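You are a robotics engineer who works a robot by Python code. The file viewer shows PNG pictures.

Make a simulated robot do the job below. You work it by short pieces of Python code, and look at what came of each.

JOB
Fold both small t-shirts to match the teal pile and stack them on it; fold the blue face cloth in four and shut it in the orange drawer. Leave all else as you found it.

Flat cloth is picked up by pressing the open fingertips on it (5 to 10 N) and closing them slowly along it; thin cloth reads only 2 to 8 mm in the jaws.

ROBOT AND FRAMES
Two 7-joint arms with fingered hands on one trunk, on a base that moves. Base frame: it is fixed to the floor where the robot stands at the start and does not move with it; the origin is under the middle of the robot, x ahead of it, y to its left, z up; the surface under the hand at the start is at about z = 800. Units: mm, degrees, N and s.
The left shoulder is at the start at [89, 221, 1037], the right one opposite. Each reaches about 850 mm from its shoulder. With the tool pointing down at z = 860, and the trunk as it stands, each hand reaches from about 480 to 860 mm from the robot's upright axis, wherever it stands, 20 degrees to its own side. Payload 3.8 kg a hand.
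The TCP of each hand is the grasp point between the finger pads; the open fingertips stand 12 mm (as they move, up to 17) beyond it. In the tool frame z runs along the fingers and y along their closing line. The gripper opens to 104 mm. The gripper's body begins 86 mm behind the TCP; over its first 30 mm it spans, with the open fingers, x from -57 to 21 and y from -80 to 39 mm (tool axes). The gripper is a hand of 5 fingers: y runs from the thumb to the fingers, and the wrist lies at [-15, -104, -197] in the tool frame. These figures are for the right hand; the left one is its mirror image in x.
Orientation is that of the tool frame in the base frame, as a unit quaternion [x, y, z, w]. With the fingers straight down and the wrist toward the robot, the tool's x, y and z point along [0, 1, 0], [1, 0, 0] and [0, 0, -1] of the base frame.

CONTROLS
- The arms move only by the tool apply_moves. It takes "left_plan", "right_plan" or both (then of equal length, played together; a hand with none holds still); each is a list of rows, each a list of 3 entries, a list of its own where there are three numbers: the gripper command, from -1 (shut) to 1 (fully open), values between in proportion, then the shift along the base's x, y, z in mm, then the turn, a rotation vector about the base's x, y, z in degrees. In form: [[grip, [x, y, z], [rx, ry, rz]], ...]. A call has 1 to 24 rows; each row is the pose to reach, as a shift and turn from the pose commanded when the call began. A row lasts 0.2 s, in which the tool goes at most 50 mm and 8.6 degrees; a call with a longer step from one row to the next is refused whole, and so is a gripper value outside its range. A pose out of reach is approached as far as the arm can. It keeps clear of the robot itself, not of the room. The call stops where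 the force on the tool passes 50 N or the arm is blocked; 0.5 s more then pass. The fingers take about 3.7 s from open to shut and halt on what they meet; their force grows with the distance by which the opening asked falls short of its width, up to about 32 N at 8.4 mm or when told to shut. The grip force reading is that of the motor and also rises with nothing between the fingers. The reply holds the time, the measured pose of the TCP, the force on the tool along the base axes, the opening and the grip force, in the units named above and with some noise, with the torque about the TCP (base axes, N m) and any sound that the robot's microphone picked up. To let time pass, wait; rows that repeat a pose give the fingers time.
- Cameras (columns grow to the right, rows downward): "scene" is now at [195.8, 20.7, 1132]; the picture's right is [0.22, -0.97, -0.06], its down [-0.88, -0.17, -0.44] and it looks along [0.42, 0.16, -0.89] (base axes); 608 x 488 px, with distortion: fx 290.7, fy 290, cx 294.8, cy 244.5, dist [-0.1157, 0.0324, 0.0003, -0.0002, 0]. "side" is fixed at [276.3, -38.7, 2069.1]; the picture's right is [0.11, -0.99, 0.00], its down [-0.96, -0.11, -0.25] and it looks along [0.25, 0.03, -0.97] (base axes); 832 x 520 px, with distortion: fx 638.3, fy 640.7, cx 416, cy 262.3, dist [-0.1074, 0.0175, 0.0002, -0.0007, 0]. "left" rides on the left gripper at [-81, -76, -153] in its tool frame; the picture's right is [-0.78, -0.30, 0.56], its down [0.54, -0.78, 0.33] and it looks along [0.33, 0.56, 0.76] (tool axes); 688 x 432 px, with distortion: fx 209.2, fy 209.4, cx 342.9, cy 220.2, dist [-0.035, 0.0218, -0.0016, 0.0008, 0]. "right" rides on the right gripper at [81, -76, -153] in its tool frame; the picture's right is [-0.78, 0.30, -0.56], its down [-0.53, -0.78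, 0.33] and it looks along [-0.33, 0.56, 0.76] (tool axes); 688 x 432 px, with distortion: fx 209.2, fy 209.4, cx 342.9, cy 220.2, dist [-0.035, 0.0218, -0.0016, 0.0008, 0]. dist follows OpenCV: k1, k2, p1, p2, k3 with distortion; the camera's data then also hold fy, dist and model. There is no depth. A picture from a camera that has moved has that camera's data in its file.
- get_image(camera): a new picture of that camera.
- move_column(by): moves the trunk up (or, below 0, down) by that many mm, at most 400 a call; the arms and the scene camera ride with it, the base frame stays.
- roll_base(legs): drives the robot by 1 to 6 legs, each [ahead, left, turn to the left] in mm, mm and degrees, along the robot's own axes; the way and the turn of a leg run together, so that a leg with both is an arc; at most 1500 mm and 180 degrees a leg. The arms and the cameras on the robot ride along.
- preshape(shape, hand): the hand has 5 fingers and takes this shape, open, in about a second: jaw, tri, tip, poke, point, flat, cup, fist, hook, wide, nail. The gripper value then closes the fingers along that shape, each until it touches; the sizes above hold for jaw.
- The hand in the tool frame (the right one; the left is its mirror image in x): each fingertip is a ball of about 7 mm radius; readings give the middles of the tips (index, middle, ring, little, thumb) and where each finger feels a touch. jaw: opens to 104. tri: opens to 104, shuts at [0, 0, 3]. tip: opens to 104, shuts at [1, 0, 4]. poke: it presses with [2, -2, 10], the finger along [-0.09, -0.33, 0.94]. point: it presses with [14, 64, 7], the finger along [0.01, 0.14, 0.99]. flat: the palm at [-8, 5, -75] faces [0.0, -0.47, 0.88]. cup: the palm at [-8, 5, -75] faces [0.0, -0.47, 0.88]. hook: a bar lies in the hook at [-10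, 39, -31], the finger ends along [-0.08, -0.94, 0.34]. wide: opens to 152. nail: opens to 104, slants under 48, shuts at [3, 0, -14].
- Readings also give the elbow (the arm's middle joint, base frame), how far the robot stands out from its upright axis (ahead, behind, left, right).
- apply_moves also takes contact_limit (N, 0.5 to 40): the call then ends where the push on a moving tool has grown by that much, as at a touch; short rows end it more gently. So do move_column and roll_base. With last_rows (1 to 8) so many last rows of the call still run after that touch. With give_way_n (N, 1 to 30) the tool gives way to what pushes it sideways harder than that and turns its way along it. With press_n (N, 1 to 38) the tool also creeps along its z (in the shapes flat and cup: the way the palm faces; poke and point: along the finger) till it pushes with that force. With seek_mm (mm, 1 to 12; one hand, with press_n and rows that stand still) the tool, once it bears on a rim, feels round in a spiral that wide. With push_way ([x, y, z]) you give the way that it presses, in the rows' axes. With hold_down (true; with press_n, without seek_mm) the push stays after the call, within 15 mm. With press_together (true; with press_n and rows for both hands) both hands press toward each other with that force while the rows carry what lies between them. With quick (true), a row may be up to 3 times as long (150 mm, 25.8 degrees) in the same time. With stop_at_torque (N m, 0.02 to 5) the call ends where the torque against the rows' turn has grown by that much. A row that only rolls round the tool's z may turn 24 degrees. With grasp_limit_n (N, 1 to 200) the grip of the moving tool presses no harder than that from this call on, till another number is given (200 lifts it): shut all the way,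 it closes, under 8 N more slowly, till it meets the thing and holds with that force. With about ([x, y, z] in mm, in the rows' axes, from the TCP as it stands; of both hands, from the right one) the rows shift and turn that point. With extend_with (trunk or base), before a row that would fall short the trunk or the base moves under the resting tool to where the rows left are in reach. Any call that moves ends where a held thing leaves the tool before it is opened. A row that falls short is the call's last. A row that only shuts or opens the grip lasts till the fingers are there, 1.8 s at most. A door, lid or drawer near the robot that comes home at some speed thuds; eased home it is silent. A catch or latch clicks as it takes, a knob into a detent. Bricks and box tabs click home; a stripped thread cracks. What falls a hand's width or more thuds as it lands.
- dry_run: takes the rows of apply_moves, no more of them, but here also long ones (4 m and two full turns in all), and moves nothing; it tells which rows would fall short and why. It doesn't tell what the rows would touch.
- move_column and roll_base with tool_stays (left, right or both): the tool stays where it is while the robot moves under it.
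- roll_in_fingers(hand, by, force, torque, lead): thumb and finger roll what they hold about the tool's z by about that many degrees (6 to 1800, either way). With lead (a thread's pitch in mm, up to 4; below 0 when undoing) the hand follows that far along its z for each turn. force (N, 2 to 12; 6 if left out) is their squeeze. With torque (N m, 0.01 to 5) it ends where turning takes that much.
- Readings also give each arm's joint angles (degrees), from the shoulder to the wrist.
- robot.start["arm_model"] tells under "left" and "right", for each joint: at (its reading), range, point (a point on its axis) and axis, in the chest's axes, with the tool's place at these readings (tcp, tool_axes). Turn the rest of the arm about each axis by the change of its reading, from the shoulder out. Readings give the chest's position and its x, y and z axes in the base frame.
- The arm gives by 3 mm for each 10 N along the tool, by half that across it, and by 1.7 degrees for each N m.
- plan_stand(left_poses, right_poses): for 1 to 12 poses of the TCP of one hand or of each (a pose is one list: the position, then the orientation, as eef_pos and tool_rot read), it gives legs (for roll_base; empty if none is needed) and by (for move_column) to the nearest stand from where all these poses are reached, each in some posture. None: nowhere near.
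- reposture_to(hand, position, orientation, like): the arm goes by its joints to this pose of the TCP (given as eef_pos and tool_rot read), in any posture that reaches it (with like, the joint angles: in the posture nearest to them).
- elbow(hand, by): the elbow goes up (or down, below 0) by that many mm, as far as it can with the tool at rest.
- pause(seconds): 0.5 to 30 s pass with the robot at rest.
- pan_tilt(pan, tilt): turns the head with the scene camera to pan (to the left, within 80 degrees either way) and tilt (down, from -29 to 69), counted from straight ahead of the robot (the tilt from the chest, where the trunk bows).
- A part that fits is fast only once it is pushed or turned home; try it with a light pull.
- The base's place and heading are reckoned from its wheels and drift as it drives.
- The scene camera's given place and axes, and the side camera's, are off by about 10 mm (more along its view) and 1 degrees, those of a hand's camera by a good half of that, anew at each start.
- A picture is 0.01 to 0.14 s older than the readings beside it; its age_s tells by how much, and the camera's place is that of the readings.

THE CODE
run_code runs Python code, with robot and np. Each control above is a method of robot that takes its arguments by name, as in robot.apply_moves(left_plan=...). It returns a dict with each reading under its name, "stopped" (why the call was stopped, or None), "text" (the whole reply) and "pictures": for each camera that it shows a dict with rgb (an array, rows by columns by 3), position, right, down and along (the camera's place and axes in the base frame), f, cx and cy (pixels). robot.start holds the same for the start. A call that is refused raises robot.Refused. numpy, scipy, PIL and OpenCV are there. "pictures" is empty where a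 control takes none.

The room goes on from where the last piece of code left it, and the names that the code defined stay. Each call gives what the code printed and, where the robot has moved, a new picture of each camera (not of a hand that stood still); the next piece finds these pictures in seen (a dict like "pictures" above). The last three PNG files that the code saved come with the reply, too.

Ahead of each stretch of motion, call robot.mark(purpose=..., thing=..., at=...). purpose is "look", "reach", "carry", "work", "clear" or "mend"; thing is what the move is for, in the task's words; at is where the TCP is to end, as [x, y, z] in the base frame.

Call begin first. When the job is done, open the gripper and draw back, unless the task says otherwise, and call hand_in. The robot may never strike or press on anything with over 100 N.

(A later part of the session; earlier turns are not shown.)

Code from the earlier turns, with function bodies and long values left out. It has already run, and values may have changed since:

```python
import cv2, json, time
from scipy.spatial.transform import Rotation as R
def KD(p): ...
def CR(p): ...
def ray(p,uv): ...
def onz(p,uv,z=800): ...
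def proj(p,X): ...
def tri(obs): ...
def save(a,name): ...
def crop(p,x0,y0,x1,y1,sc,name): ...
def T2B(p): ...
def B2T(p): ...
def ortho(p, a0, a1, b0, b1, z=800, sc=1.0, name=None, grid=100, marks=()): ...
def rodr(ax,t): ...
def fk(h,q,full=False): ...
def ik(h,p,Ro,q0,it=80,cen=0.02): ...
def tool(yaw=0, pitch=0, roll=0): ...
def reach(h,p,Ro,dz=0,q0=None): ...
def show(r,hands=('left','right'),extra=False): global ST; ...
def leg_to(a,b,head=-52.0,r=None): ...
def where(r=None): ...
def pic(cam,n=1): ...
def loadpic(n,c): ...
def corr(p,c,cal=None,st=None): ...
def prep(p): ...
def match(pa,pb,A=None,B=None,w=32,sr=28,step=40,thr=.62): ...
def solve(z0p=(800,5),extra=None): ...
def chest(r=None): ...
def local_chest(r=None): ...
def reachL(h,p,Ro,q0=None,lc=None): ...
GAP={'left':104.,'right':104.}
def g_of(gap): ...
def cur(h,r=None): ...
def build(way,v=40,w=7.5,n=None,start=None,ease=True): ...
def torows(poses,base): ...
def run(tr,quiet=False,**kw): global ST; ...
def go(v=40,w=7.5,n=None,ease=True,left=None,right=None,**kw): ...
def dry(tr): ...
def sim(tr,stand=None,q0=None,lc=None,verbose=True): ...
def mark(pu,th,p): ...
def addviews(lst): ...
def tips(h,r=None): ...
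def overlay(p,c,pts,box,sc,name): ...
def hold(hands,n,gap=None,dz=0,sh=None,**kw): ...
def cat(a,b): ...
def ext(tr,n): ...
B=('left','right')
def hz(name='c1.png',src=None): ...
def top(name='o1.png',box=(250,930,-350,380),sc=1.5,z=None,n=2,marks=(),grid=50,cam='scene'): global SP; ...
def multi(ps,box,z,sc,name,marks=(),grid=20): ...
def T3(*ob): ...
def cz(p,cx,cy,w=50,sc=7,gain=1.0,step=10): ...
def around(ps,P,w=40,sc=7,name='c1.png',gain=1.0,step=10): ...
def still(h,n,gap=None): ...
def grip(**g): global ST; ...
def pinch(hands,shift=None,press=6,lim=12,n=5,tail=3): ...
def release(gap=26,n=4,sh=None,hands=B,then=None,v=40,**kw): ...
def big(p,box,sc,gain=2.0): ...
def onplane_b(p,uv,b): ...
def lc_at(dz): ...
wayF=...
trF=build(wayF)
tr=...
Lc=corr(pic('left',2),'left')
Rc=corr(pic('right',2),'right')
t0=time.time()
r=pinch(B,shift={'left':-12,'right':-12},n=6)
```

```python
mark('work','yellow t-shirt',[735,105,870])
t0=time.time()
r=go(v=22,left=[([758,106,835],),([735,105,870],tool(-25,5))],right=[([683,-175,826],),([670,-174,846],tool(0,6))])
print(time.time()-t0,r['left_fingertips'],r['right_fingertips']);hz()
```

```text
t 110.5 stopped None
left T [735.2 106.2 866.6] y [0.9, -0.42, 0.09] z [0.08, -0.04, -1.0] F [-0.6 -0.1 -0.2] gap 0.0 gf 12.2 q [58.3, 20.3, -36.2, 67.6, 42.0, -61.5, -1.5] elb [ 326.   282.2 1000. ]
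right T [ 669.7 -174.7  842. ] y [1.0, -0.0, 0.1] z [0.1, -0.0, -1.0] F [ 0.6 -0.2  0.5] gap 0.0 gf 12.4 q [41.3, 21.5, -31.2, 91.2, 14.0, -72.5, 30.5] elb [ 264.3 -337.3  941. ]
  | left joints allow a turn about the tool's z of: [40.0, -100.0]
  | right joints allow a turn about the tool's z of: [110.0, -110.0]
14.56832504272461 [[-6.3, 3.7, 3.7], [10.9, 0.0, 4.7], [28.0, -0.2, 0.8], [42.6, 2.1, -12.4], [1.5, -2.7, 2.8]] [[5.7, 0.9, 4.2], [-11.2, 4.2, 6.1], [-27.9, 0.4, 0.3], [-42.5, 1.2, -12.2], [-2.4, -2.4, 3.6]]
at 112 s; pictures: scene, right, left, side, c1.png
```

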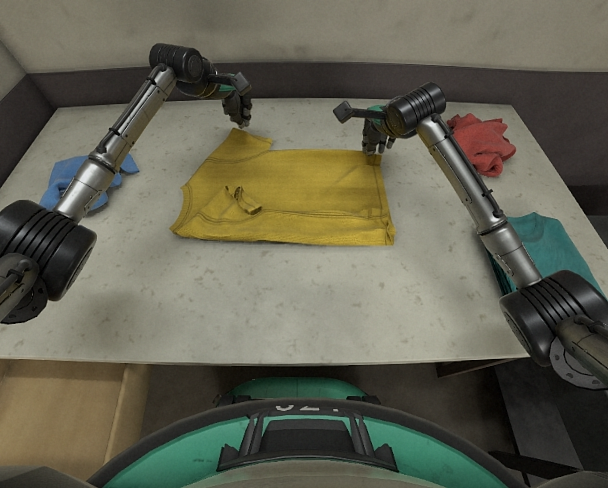

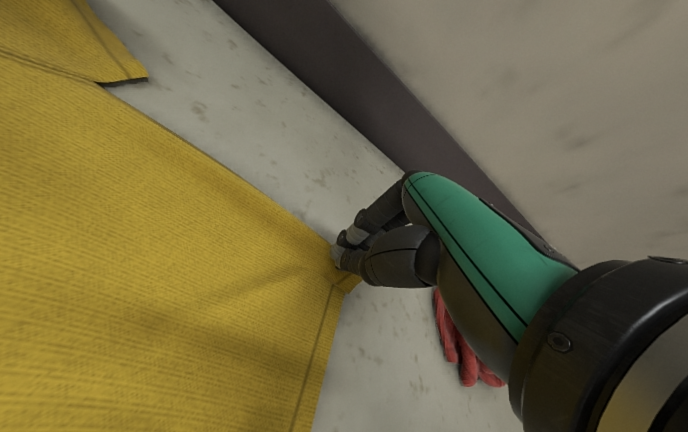

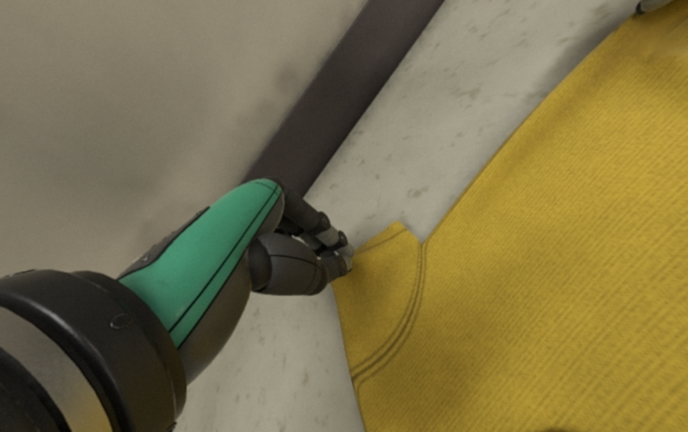

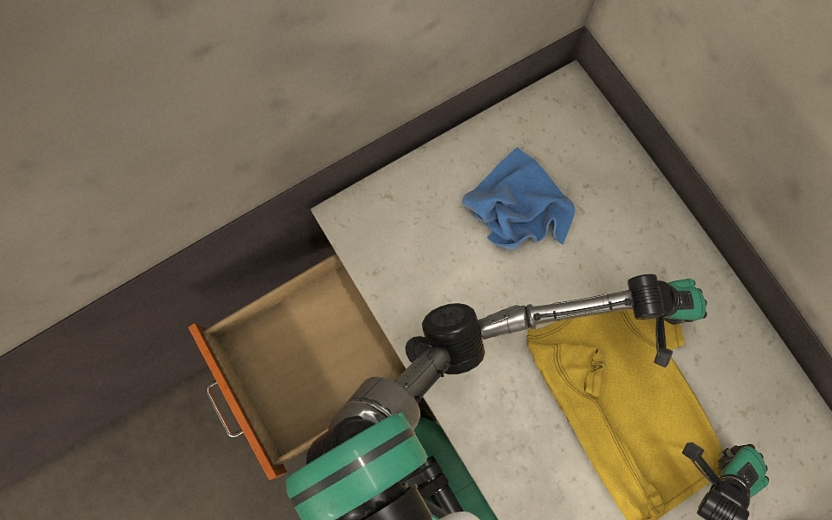

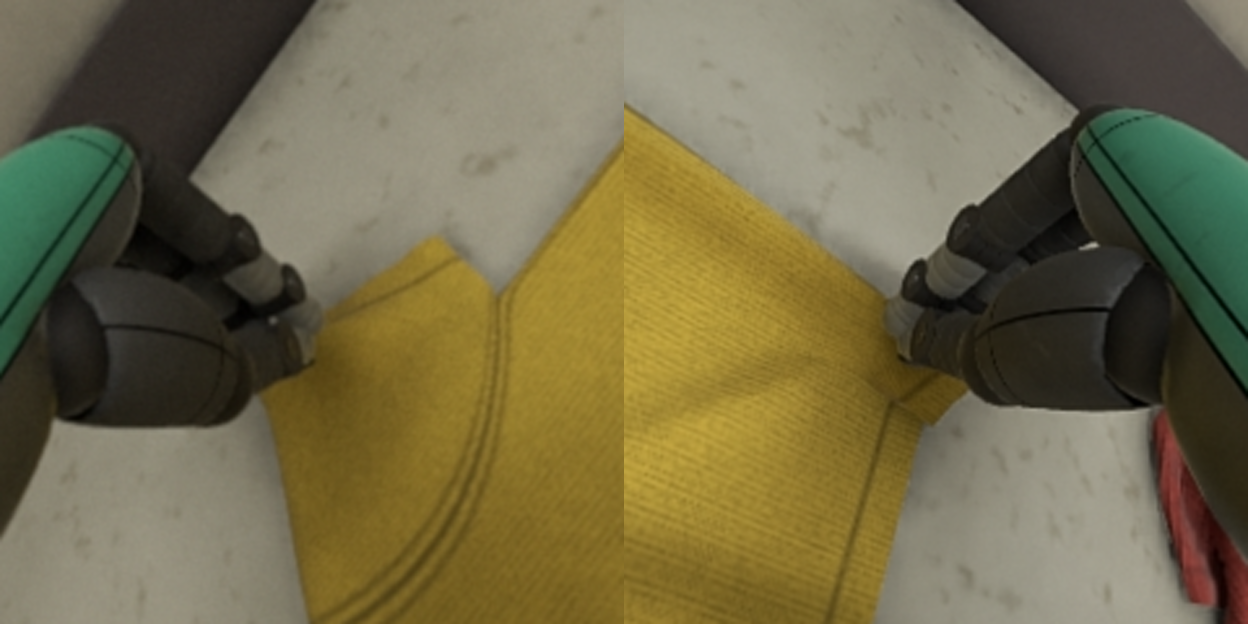

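```python
mark('mend','yellow t-shirt',[757,107,812])
t0=time.time()
a=build(dict(left=[([752,107,845],tool(-31)),([757,107,817],)]),n=7);a['left']=[(p,Q,33) for p,Q,g in a['left']]
r=run(a,quiet=True)
r=pinch(('left',),shift={'left':-12},n=7)
print(time.time()-t0,r['left_fingertips'],r['right_fingertips']);hz()
```

```text
pressed [('left', array([757. , 106.3, 811.3]), 5.7)]
t 118.2 stopped None
left T [748.  110.7 810.7] y [0.86, -0.52, 0.01] z [0.01, -0.01, -1.0] F [ 0.9 -2.1  5.9] gap 9.8 gf 11.8 q [62.9, 13.9, -36.7, 47.0, 48.6, -57.0, -19.0] elb [ 343.8  250.3 1013.9]
  | left_mean force: [-0.24, -1.84, 6.82]
  | left_touch: [[-9.6, 10.4, 11.9], -, -, -, -]
  | right_mean force: [-0.02, -0.22, 0.17]
  | left joints allow a turn about the tool's z of: [20.0, -80.0]
61.79211187362671 [[-5.7, 11.4, 3.2], [10.7, 8.9, 2.9], [27.5, 5.3, 1.0], [42.7, 8.1, -12.2], [-1.2, -5.3, 0.2]] [[5.7, 0.9, 4.2], [-11.2, 4.2, 6.1], [-27.9, 0.4, 0.3], [-42.5, 1.2, -12.2], [-2.4, -2.4, 3.6]]
at 118 s; pictures: scene, left, side, c1.png
```

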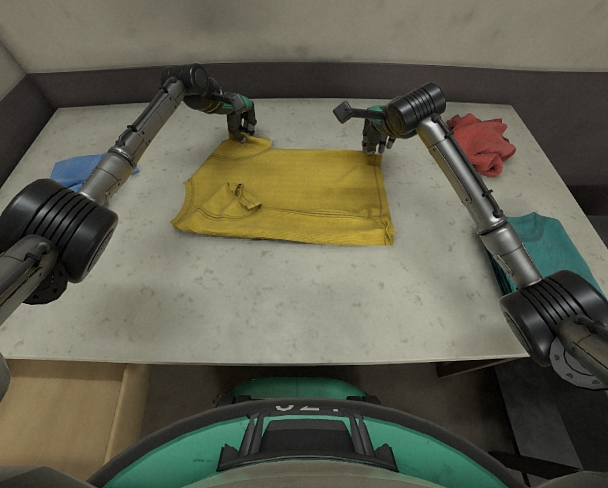

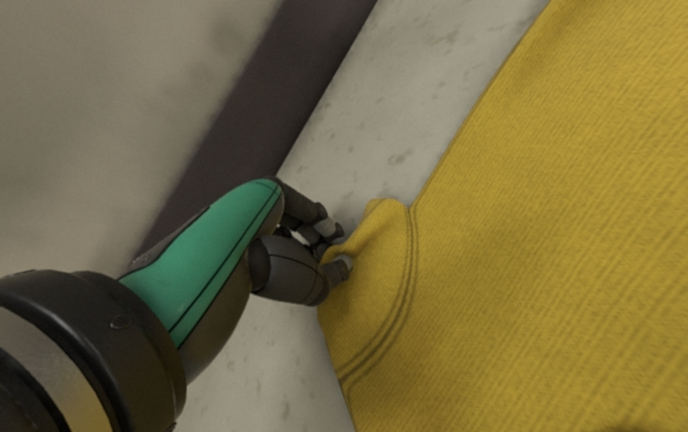

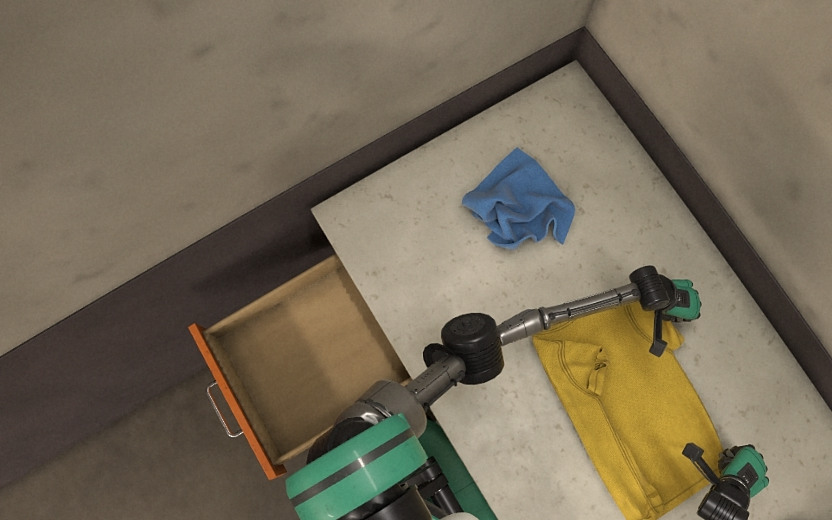

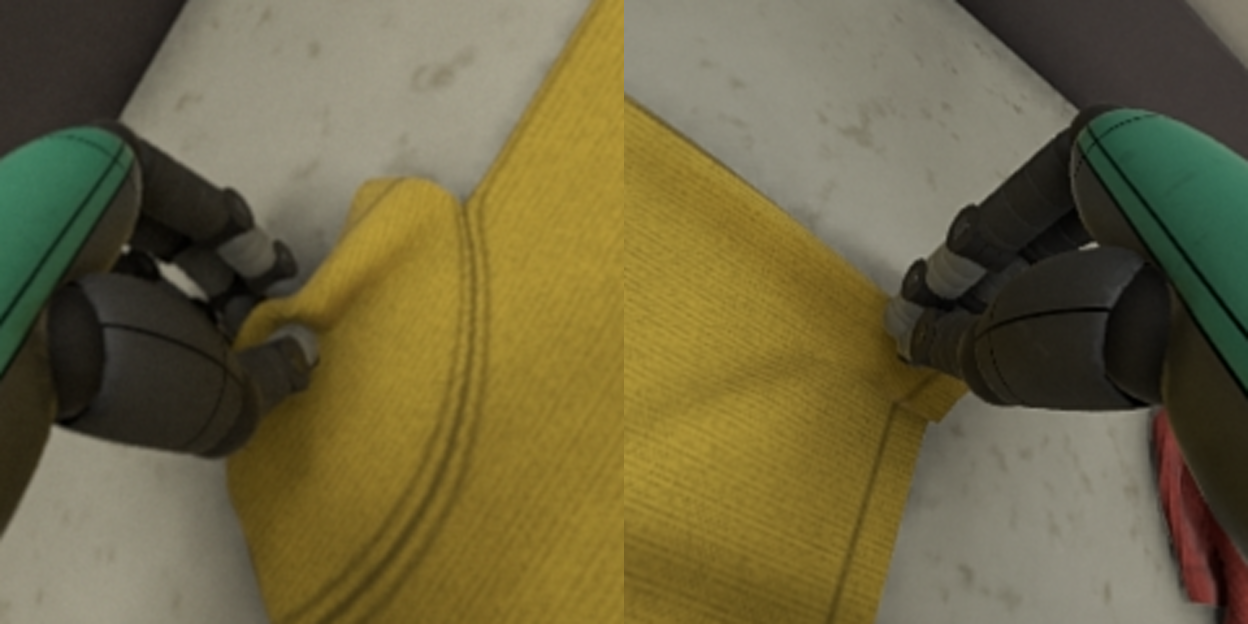

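```python
mark('work','yellow t-shirt',[560,108,834])
t0=time.time()
tr=build(dict(left=[([735,110,845],tool(-27,3)),([690,109,885],tool(-15,10)),([636,108,905],tool(0,17)),([590,108,872],tool(12,25)),([560,108,834],tool(20,30))],
              right=[([664,-174,846],tool(0,7)),([645,-173,854],tool(0,12)),([622,-172,860],tool(0,18)),([604,-172,848],tool(0,25)),([593,-172,830],tool(0,30))]),v=26);sim(tr)
r=run(tr);print(time.time()-t0);hz()
Sc=corr(pic('scene',2),'scene');Sd=corr(pic('side',2),'side')
save(np.vstack([ortho(p,430,700,-240,280,z=810,sc=2.2,grid=50) for p in(Sc,Sd)]),'o1.png')
```

```text
left bad [] of 12 elbow min 874 margin 26 q [ 10.  16. -35. 116. -42. -73.  60.]
right bad [] of 12 elbow min 926 margin 28 q [ 20.  38. -39. 116. -17. -54.  61.]
t 121.0 stopped None
left T [557.9 110.  829.5] y [0.82, 0.3, 0.49] z [0.46, 0.17, -0.87] F [ 0.5  0.3 -0.8] gap 5.6 gf 11.9 q [18.1, 25.8, -44.2, 116.7, -35.4, -79.6, 69.1] elb [164.6 306.5 894. ]
right T [ 593.7 -172.   830.2] y [0.87, -0.0, 0.5] z [0.5, 0.0, -0.87] F [-0.5  0.4  0.5] gap 0.0 gf 3.1 q [13.2, 30.3, -30.4, 115.7, -16.9, -52.1, 50.5] elb [ 141.1 -377.9  901.9]
  | left joints allow a turn about the tool's z of: [300.0, -80.0]
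  | right joints allow a turn about the tool's z of: [80.0, -280.0]
30.141815423965454
at 121 s; pictures: scene, right, left, side, c1.png, o1.png
```

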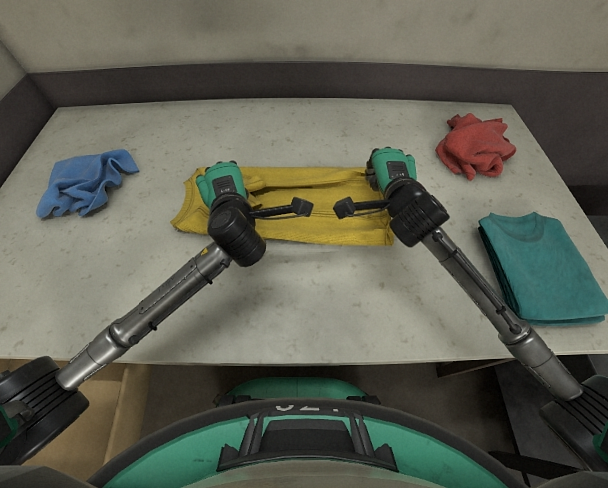

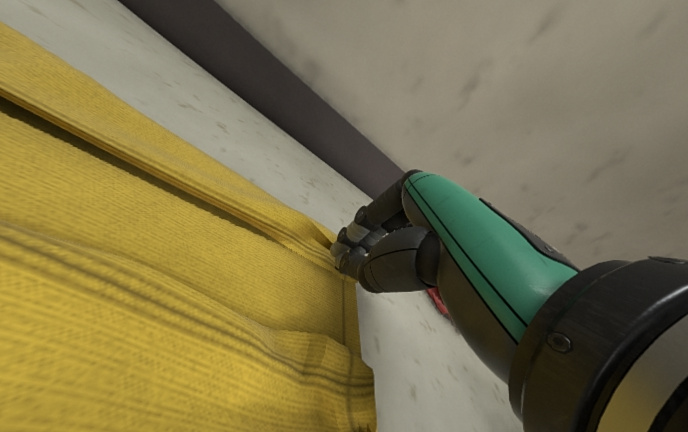

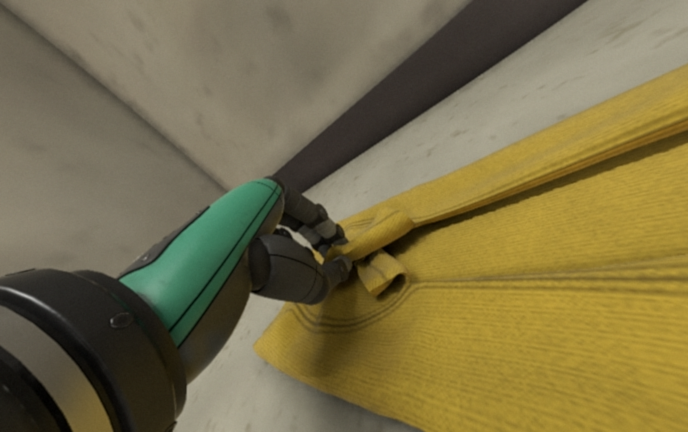

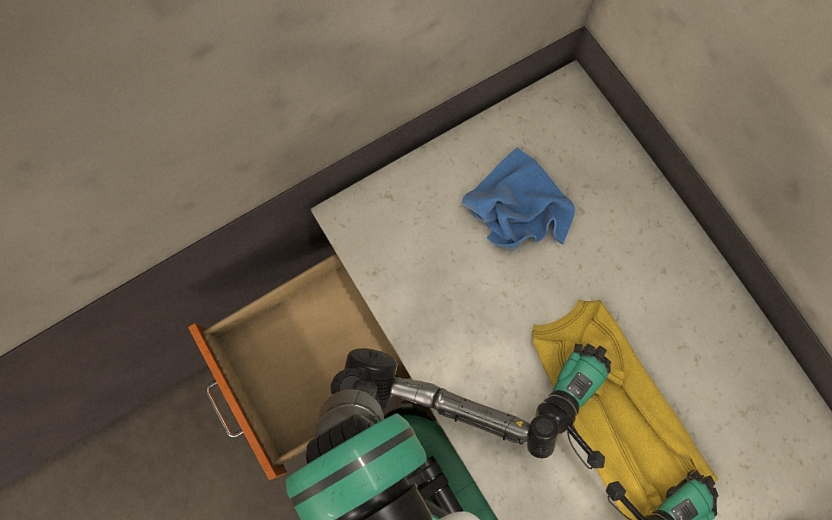

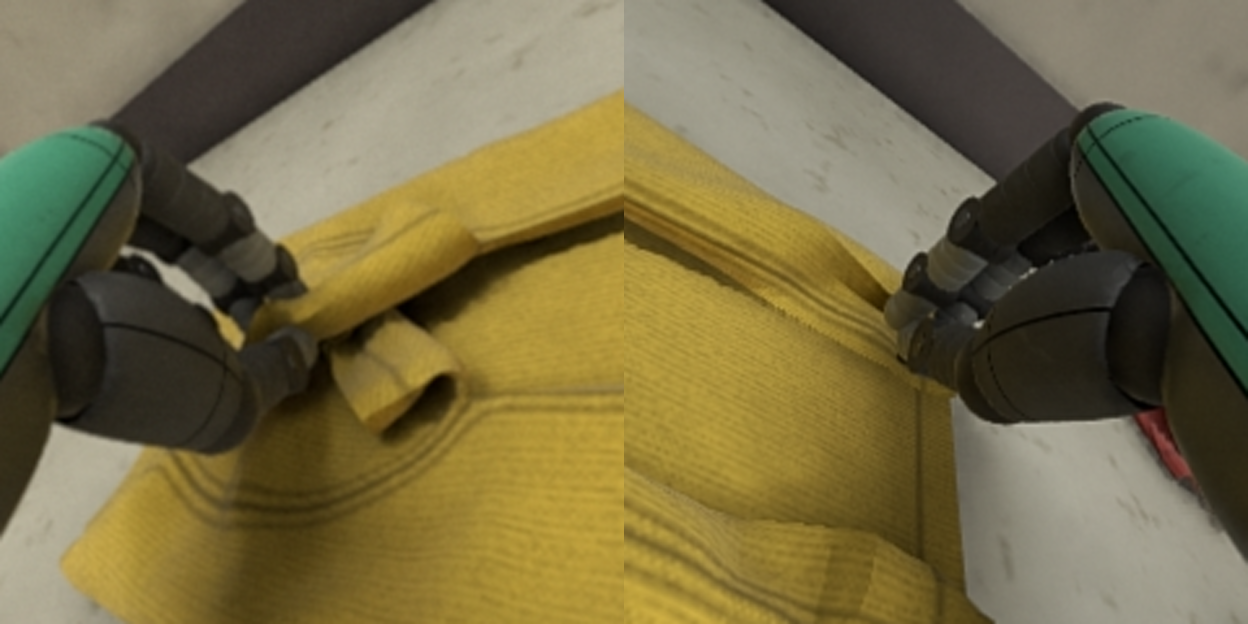

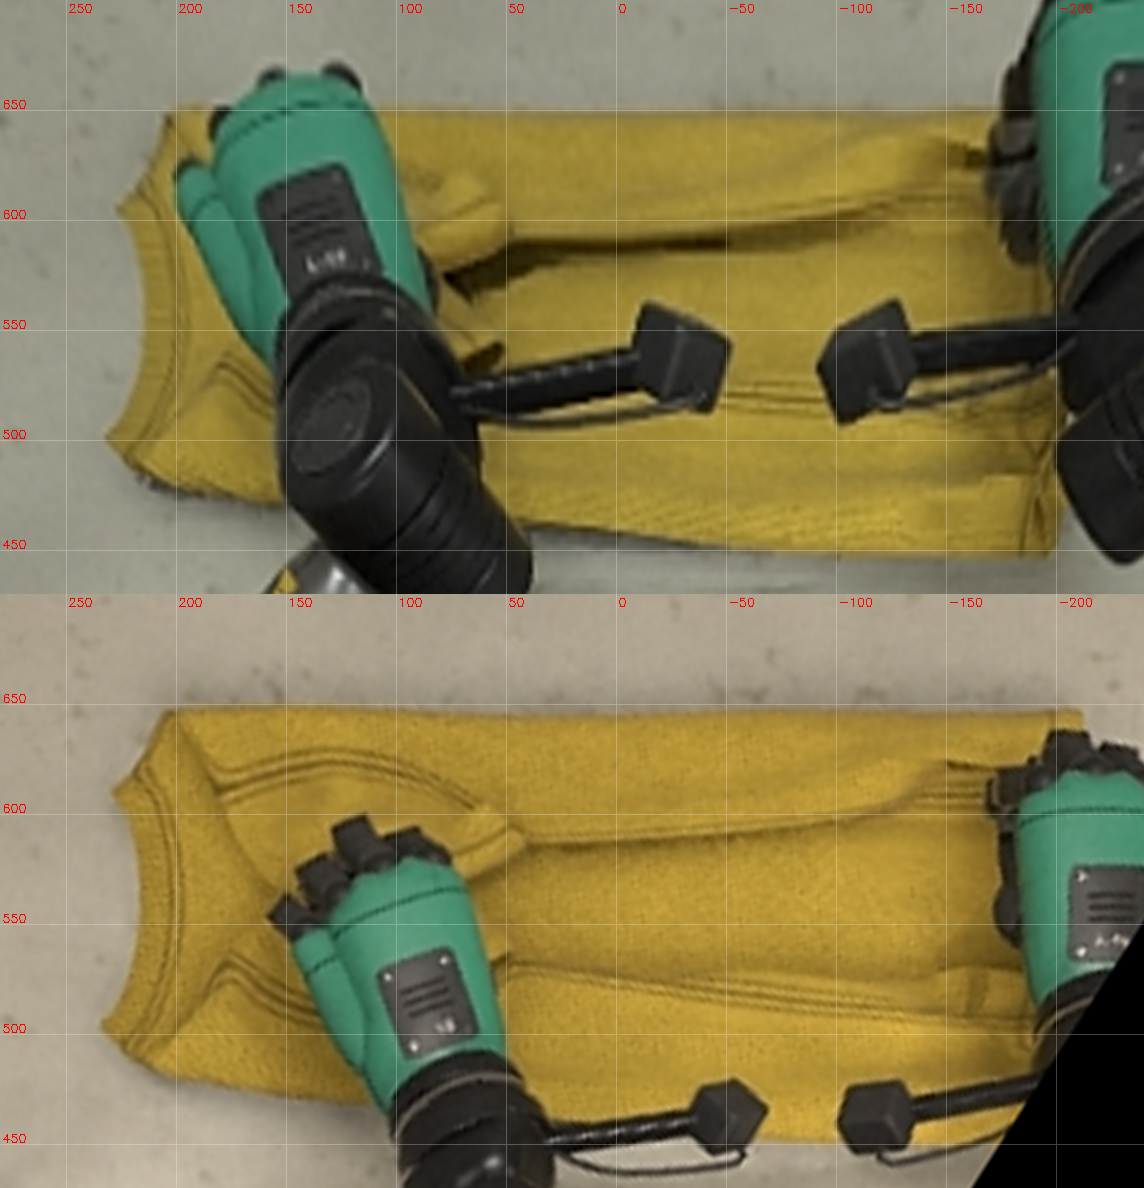

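```python
mark('mend','yellow t-shirt',[606,-172,842])
t0=time.time()
a=build(dict(right=[([600,-172,846],tool(0,15)),([606,-172,842],tool(0,0))]),n=7);a['right']=[(p,Q,32) for p,Q,g in a['right']]
r=run(a);print(time.time()-t0)
Rc=corr(pic('right',3),'right');Lc=corr(pic('left',2),'left');Sc=corr(pic('scene',2),'scene')
multi([Rc,Lc],(540,680,-230,-70),812,4,'c2.png',marks=tips('right'));save(big(Rc,(200,130,400,330),4.5,1.0),'c1.png')
```

```text
t 122.9 stopped None
right T [ 605.7 -171.5  841.4] y [1.0, 0.0, 0.0] z [0.0, 0.0, -1.0] F [-0.  -0.2  0.2] gap 32.8 gf 0.1 q [35.1, 24.6, -30.0, 103.6, 16.2, -82.5, 32.6] elb [ 238.5 -352.6  929. ]
  | right joints allow a turn about the tool's z of: [100.0, -140.0]
44.35979390144348
at 127 s; pictures: scene, right, side, c2.png, c1.png
```

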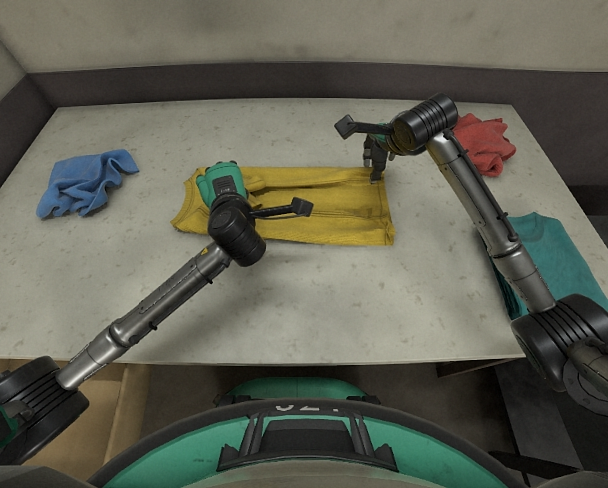

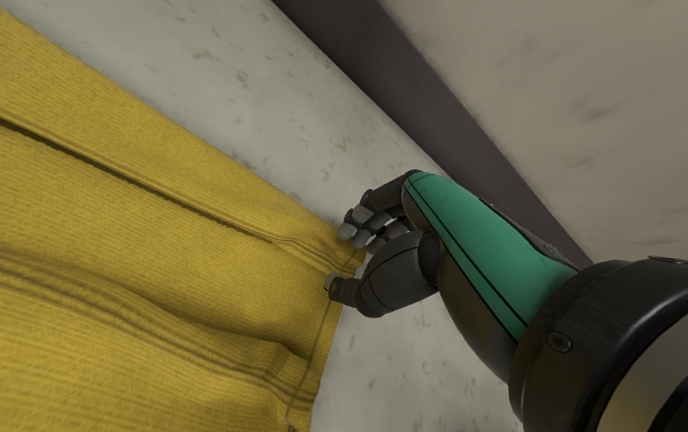

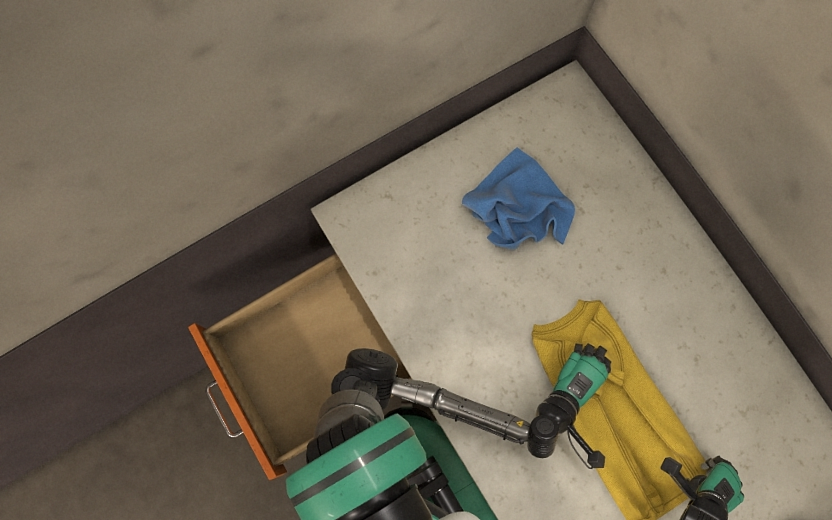

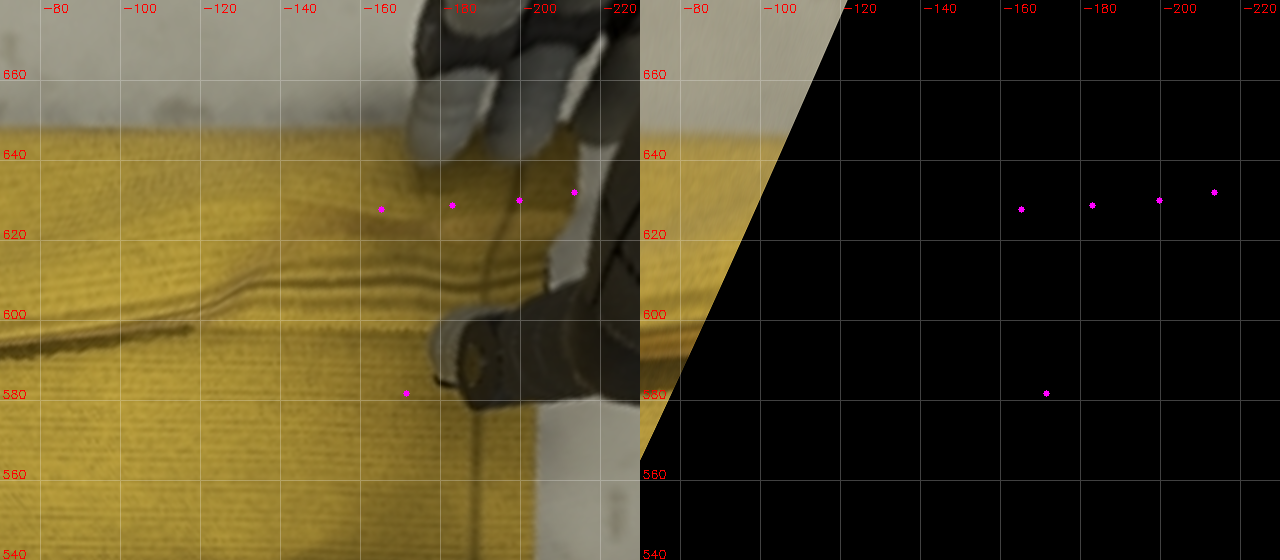

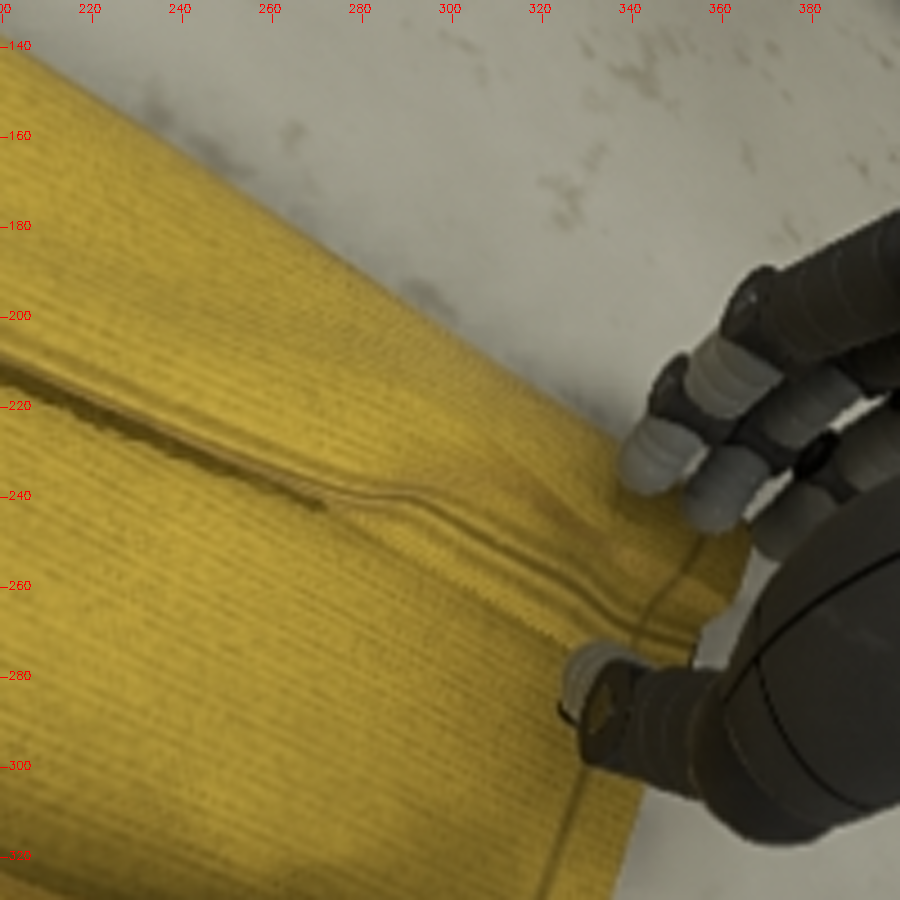

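```python
mark('mend','yellow t-shirt',[608,-176,816.5])
t0=time.time()
r=go(n=3,right=[([608,-176,816.5],)],quiet=True);print(cur('right')[0],r['right_ft_force'])
r=grip(right=0,grasp_limit_n=12);print(time.time()-t0,r['right_fingertips']);hz()
```

```text
[ 607.9 -176.2  817. ] [0.1, -0.3, 0.7]
t 131.5 stopped None
right T [ 607.7 -176.3  816.5] y [1.0, 0.0, 0.01] z [0.01, -0.0, -1.0] F [ 0.5 -0.2  1.1] gap 0.0 gf 12.4 q [33.2, 24.9, -30.3, 101.3, 15.2, -78.4, 32.4] elb [ 230.1 -353.6  923.9]
  | left_mean force: [0.47, 0.04, -0.81]
  | right_mean force: [0.24, -0.53, 0.85]
  | right joints allow a turn about the tool's z of: [140.0, -140.0]
50.56029987335205 [[7.4, 3.4, 3.5], [-11.5, 1.0, 4.1], [-27.9, 0.0, -0.2], [-43.2, 2.0, -12.8], [-0.9, -3.6, 2.7]]
at 132 s; pictures: scene, right, side, c1.png
```

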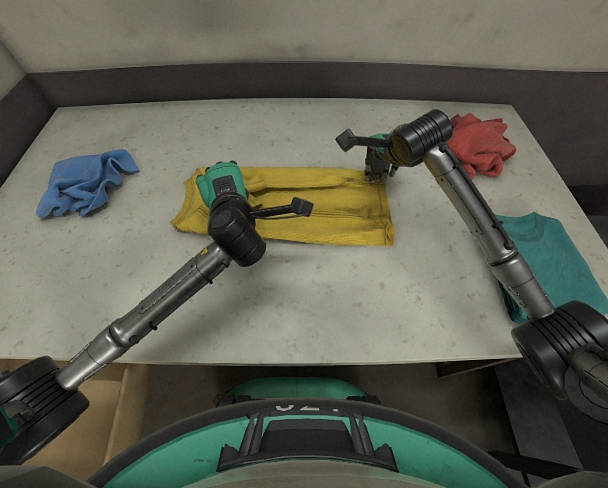

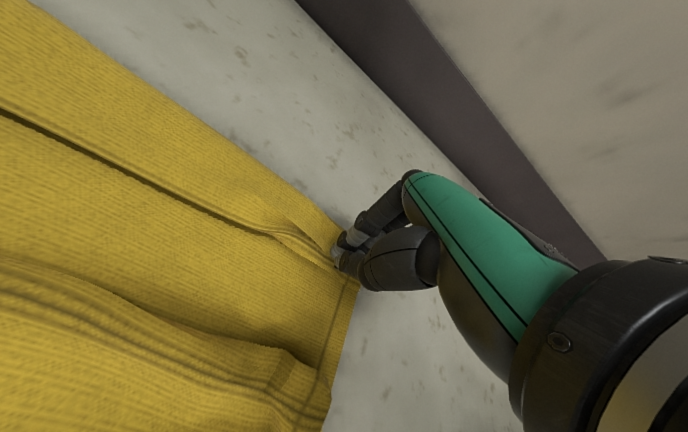

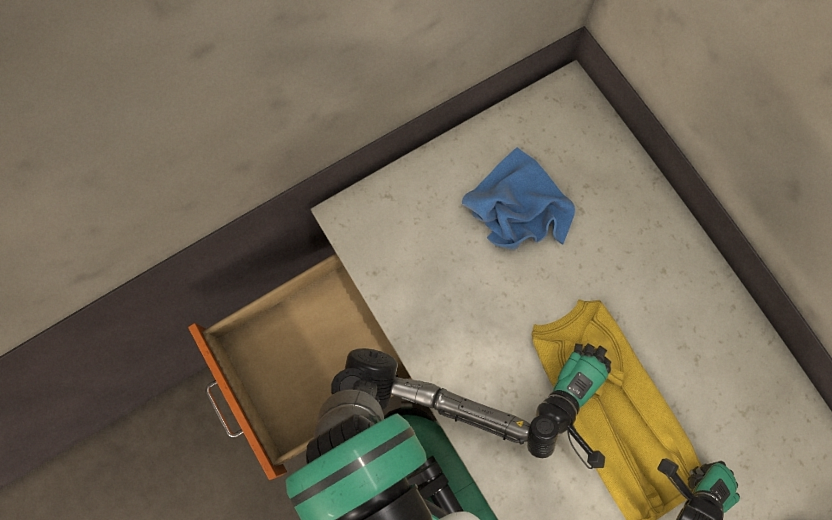

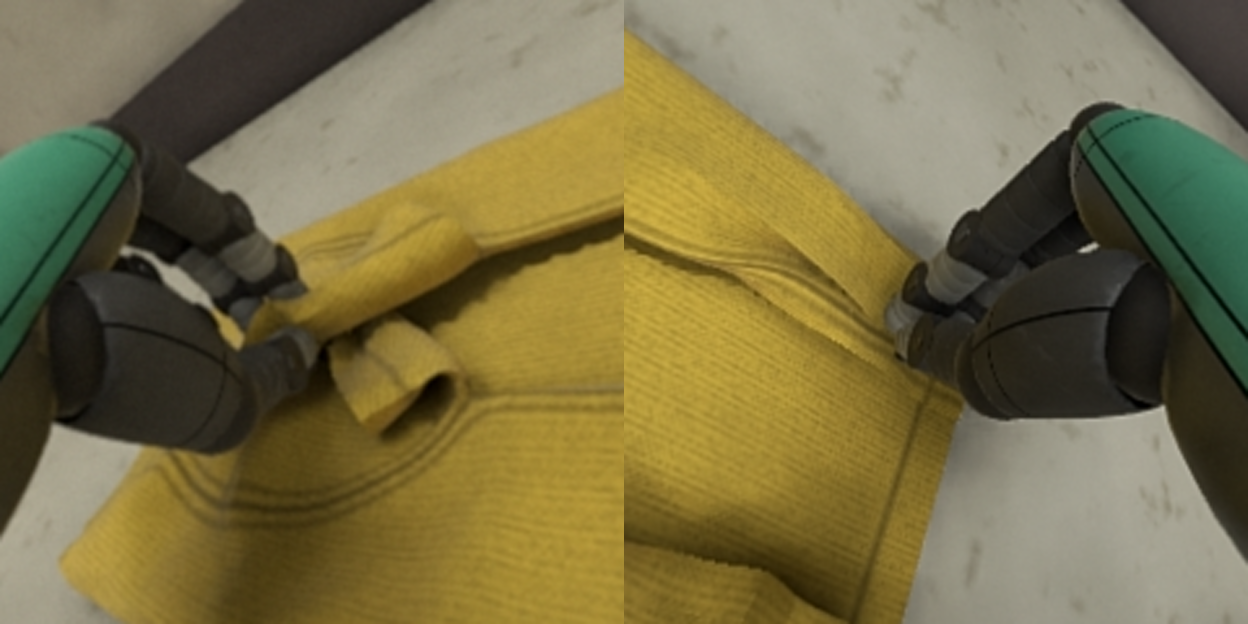

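```python
mark('mend','yellow t-shirt',[568,-174,824])
t0=time.time()
r=go(v=14,right=[([598,-175,832],),([580,-174,832],),([568,-174,824],)]);print(time.time()-t0,r['right_fingertips'])
Rc=corr(pic('right'),'right');Sd=corr(pic('side'),'side')
save(np.vstack([ortho(p,430,700,-240,280,z=810,sc=2.2,grid=50) for p in(Rc,Sd)]),'o1.png')
```

```text
t 133.8 stopped None
right T [ 568.4 -174.   824.4] y [1.0, 0.0, 0.01] z [0.01, -0.0, -1.0] F [ 0.2 -0.2  0.1] gap 0.0 gf 3.2 q [28.3, 28.4, -30.1, 111.2, 14.9, -82.0, 35.8] elb [ 207.1 -369.8  920. ]
  | right joints allow a turn about the tool's z of: [90.0, -200.0]
13.75536060333252 [[7.6, 2.5, 4.4], [-12.2, 2.8, 4.1], [-27.4, 3.7, 0.0], [-42.7, 6.5, -13.2], [-2.4, -5.8, 3.0]]
at 135 s; pictures: scene, right, side, o1.png
```

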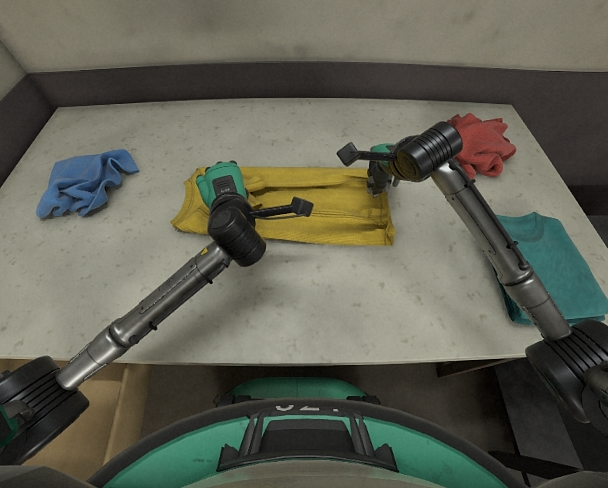

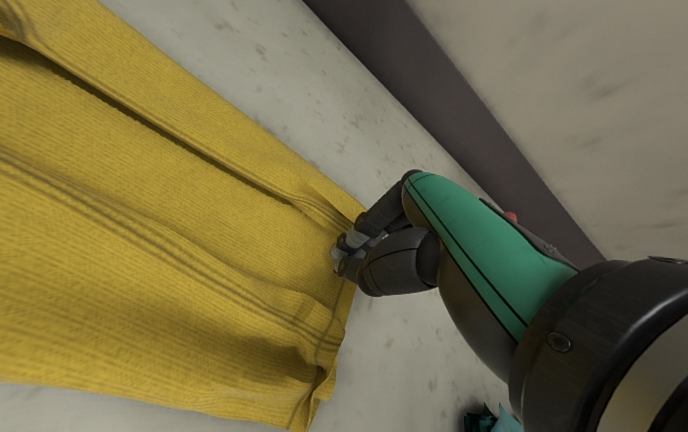

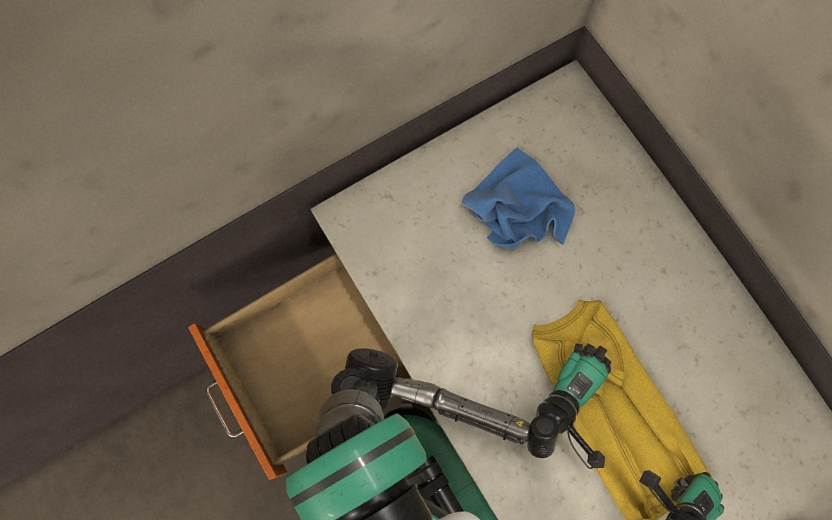

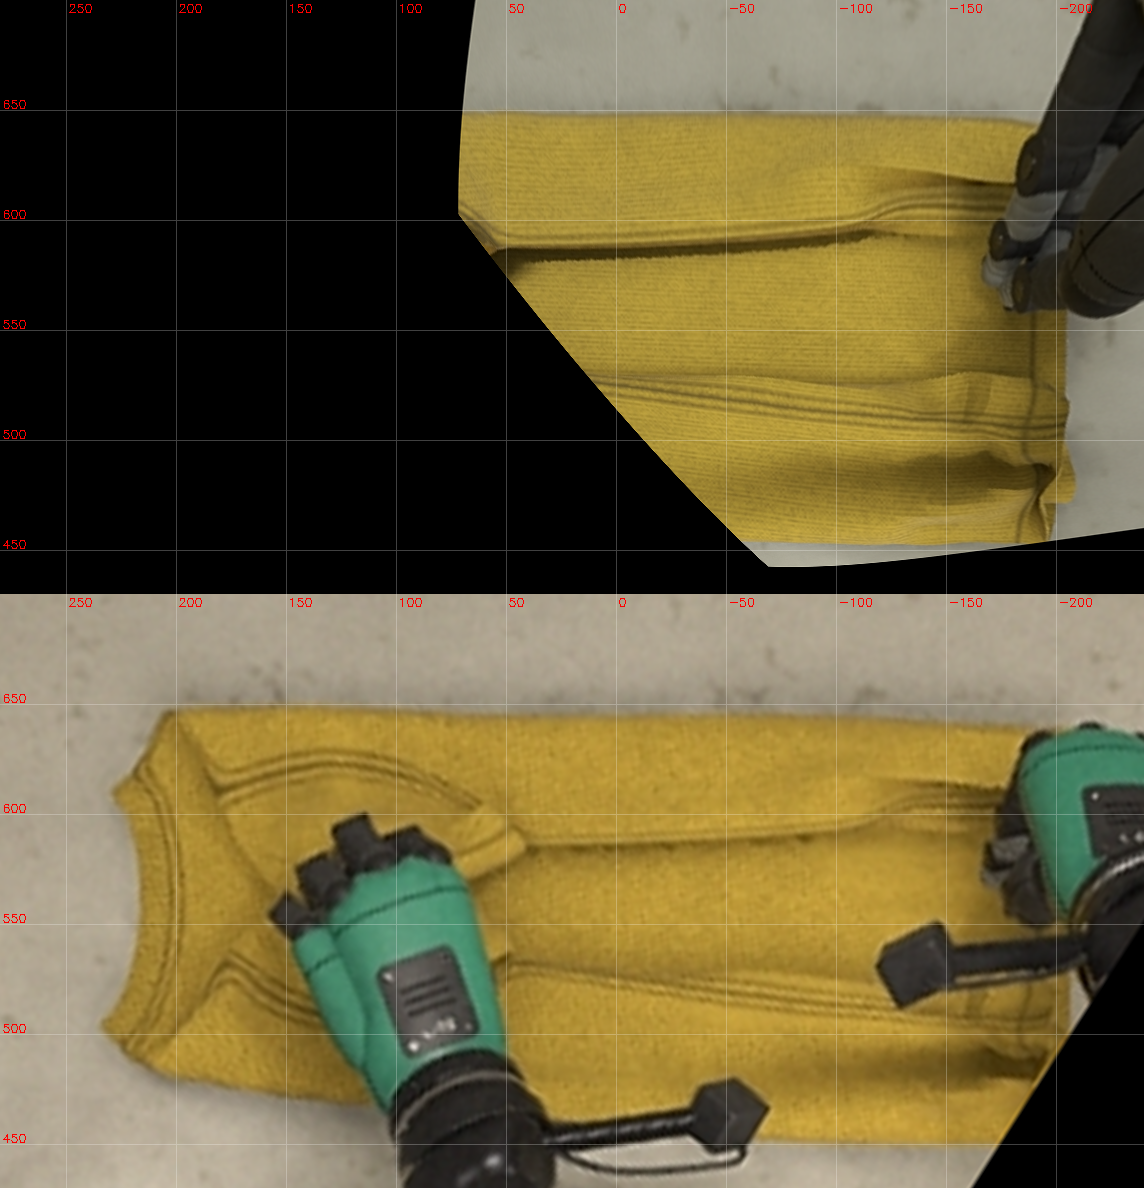

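```python
wayH=dict(left=[([612,-180,870],tool(-90),30),([612,-180,812],),([612,-150,870],tool(-90,5)),([614,-70,950],tool(-90,12)),([616,7,1000],tool(-90,20)),([618,100,920],tool(-90,30)),([620,190,840],tool(-90,38))],
          right=[([468,-172,870],tool(90),30),([468,-172,812],),([469,-142,870],tool(90,-3)),([474,-65,950],tool(90,-8)),([480,7,1000],tool(90,-14)),([487,100,920],tool(90,-20)),([494,190,840],tool(90,-25))])
trH=build(wayH,v=45);sim(trH);dry(trH);
```

```text
left bad [] of 32 elbow min 880 margin 11 q [  62.   24.  -22.   25.  105.  -99. -105.]
right bad [] of 32 elbow min 940 margin 0 q [ 85. -23. -90.  41.  84. -74. -27.]
every row is in reach
left fingertips at the last pose, as now bent (base frame): [[520.0, -373.0, 843.0], [531.0, -386.0, 841.0], [547.0, -396.0, 841.0], [560.0, -404.0, 853.0], [535.0, -369.0, 835.0]]
right fingertips at the last pose, as now bent (base frame): [[450.0, -267.0, 835.0], [462.0, -281.0, 835.0], [474.0, -292.0, 838.0], [489.0, -300.0, 849.0], [450.0, -278.0, 840.0]]
at 137 s; pictures: scene, side
```

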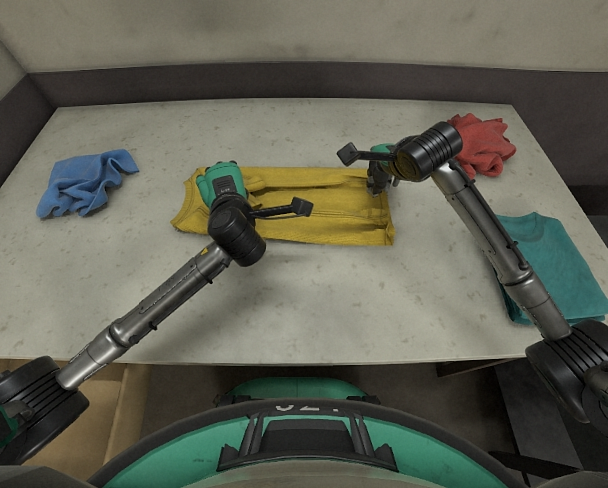

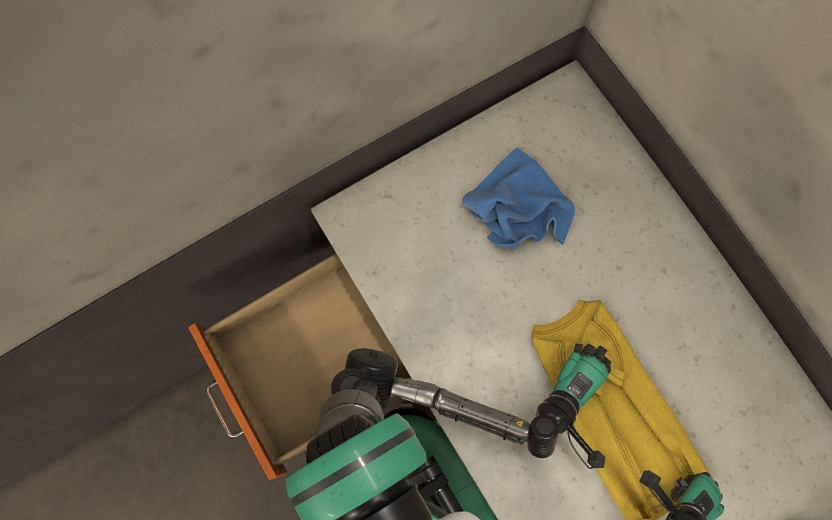

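```python
mark('clear','yellow t-shirt',[545,105,890])
t0=time.time()
pl,Ql=cur('left');pr,Qr=cur('right')
a=build(dict(left=[([548,106,830],)],right=[([560,-178,850],tool(8),10)]),n=3)
b=build(dict(left=[([548,106,830],None,26)],right=[([540,-185,880],tool(35),30)]),n=5,start={h:a[h][-1][:2] for h in B})
b['right']=[(p,Q,30) for p,Q,g in b['right']]
GAP.update(left=26,right=30)
c=build(dict(left=[([538,106,860],tool(15,25),30),([560,60,905],tool(-15,12))],right=[([515,-188,890],tool(55)),([480,-185,890],tool(85))]),start={h:b[h][-1][:2] for h in B})
r=run(cat(cat(a,b),c))
mark('reach','yellow t-shirt',[612,-180,850])
tr=build(dict(left=[([600,-80,905],tool(-62,3)),([612,-178,852],tool(-90))],right=[([472,-180,880],tool(90)),([468,-172,852],tool(90))]));sim(tr)
r=run(tr);print(time.time()-t0)
Rc=corr(pic('right',2),'right');Lc=corr(pic('left',2),'left');Sc=top(box=(400,720,-260,300),sc=2,z=810)
multi([Lc,Rc],(420,680,-250,-100),808,3,'c2.png',marks=np.r_[tips('right'),tips('left')])
```

```text
t 142.4 stopped None
left T [560.3  59.5 905.1] y [0.94, -0.25, 0.21] z [0.2, -0.05, -0.98] F [-0.4  0.1 -0.4] gap 28.3 gf 0.1 q [33.5, 31.0, -35.2, 122.2, 17.8, -78.7, 32.9] elb [229.8 333.1 935. ]
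right T [ 479.2 -184.9  890.1] y [0.09, 1.0, -0.0] z [-0.0, -0.0, -1.0] F [-0.1  0.5 -1. ] gap 29.4 gf 0.1 q [34.7, 43.8, -23.1, 110.5, 82.3, -88.4, -46.3] elb [ 213.4 -438.3  974.9]
  | left joints allow a turn about the tool's z of: [220.0, -80.0]
  | right joints allow a turn about the tool's z of: [110.0, -150.0]
left bad [] of 12 elbow min 956 margin 14 q [ 78.  -9. -67.  35.  88. -65. -56.]
right bad [] of 12 elbow min 1023 margin 34 q [ 49.  57. -50. 109.  94. -70. -52.]
t 145.3 stopped None
left T [ 612.3 -177.7  851.9] y [0.01, -1.0, 0.0] z [-0.01, -0.0, -1.0] F [-1.6 -0.6  0.5] gap 28.3 gf 0.1 q [75.0, -10.3, -57.6, 35.8, 78.2, -68.3, -55.6] elb [ 360.   119.7 1063. ]
right T [ 468.5 -172.5  851.7] y [-0.0, 1.0, -0.0] z [0.0, -0.0, -1.0] F [ 0.1  0.7 -0.8] gap 29.4 gf 0.1 q [31.9, 42.6, -26.1, 109.3, 80.8, -86.4, -52.5] elb [ 205.4 -432.1  964.2]
  | left joints allow a turn about the tool's z of: [0.0, -100.0]
  | right joints allow a turn about the tool's z of: [130.0, -90.0]
36.21298933029175
at 145 s; pictures: scene, right, left, side, o1.png, c2.png
```

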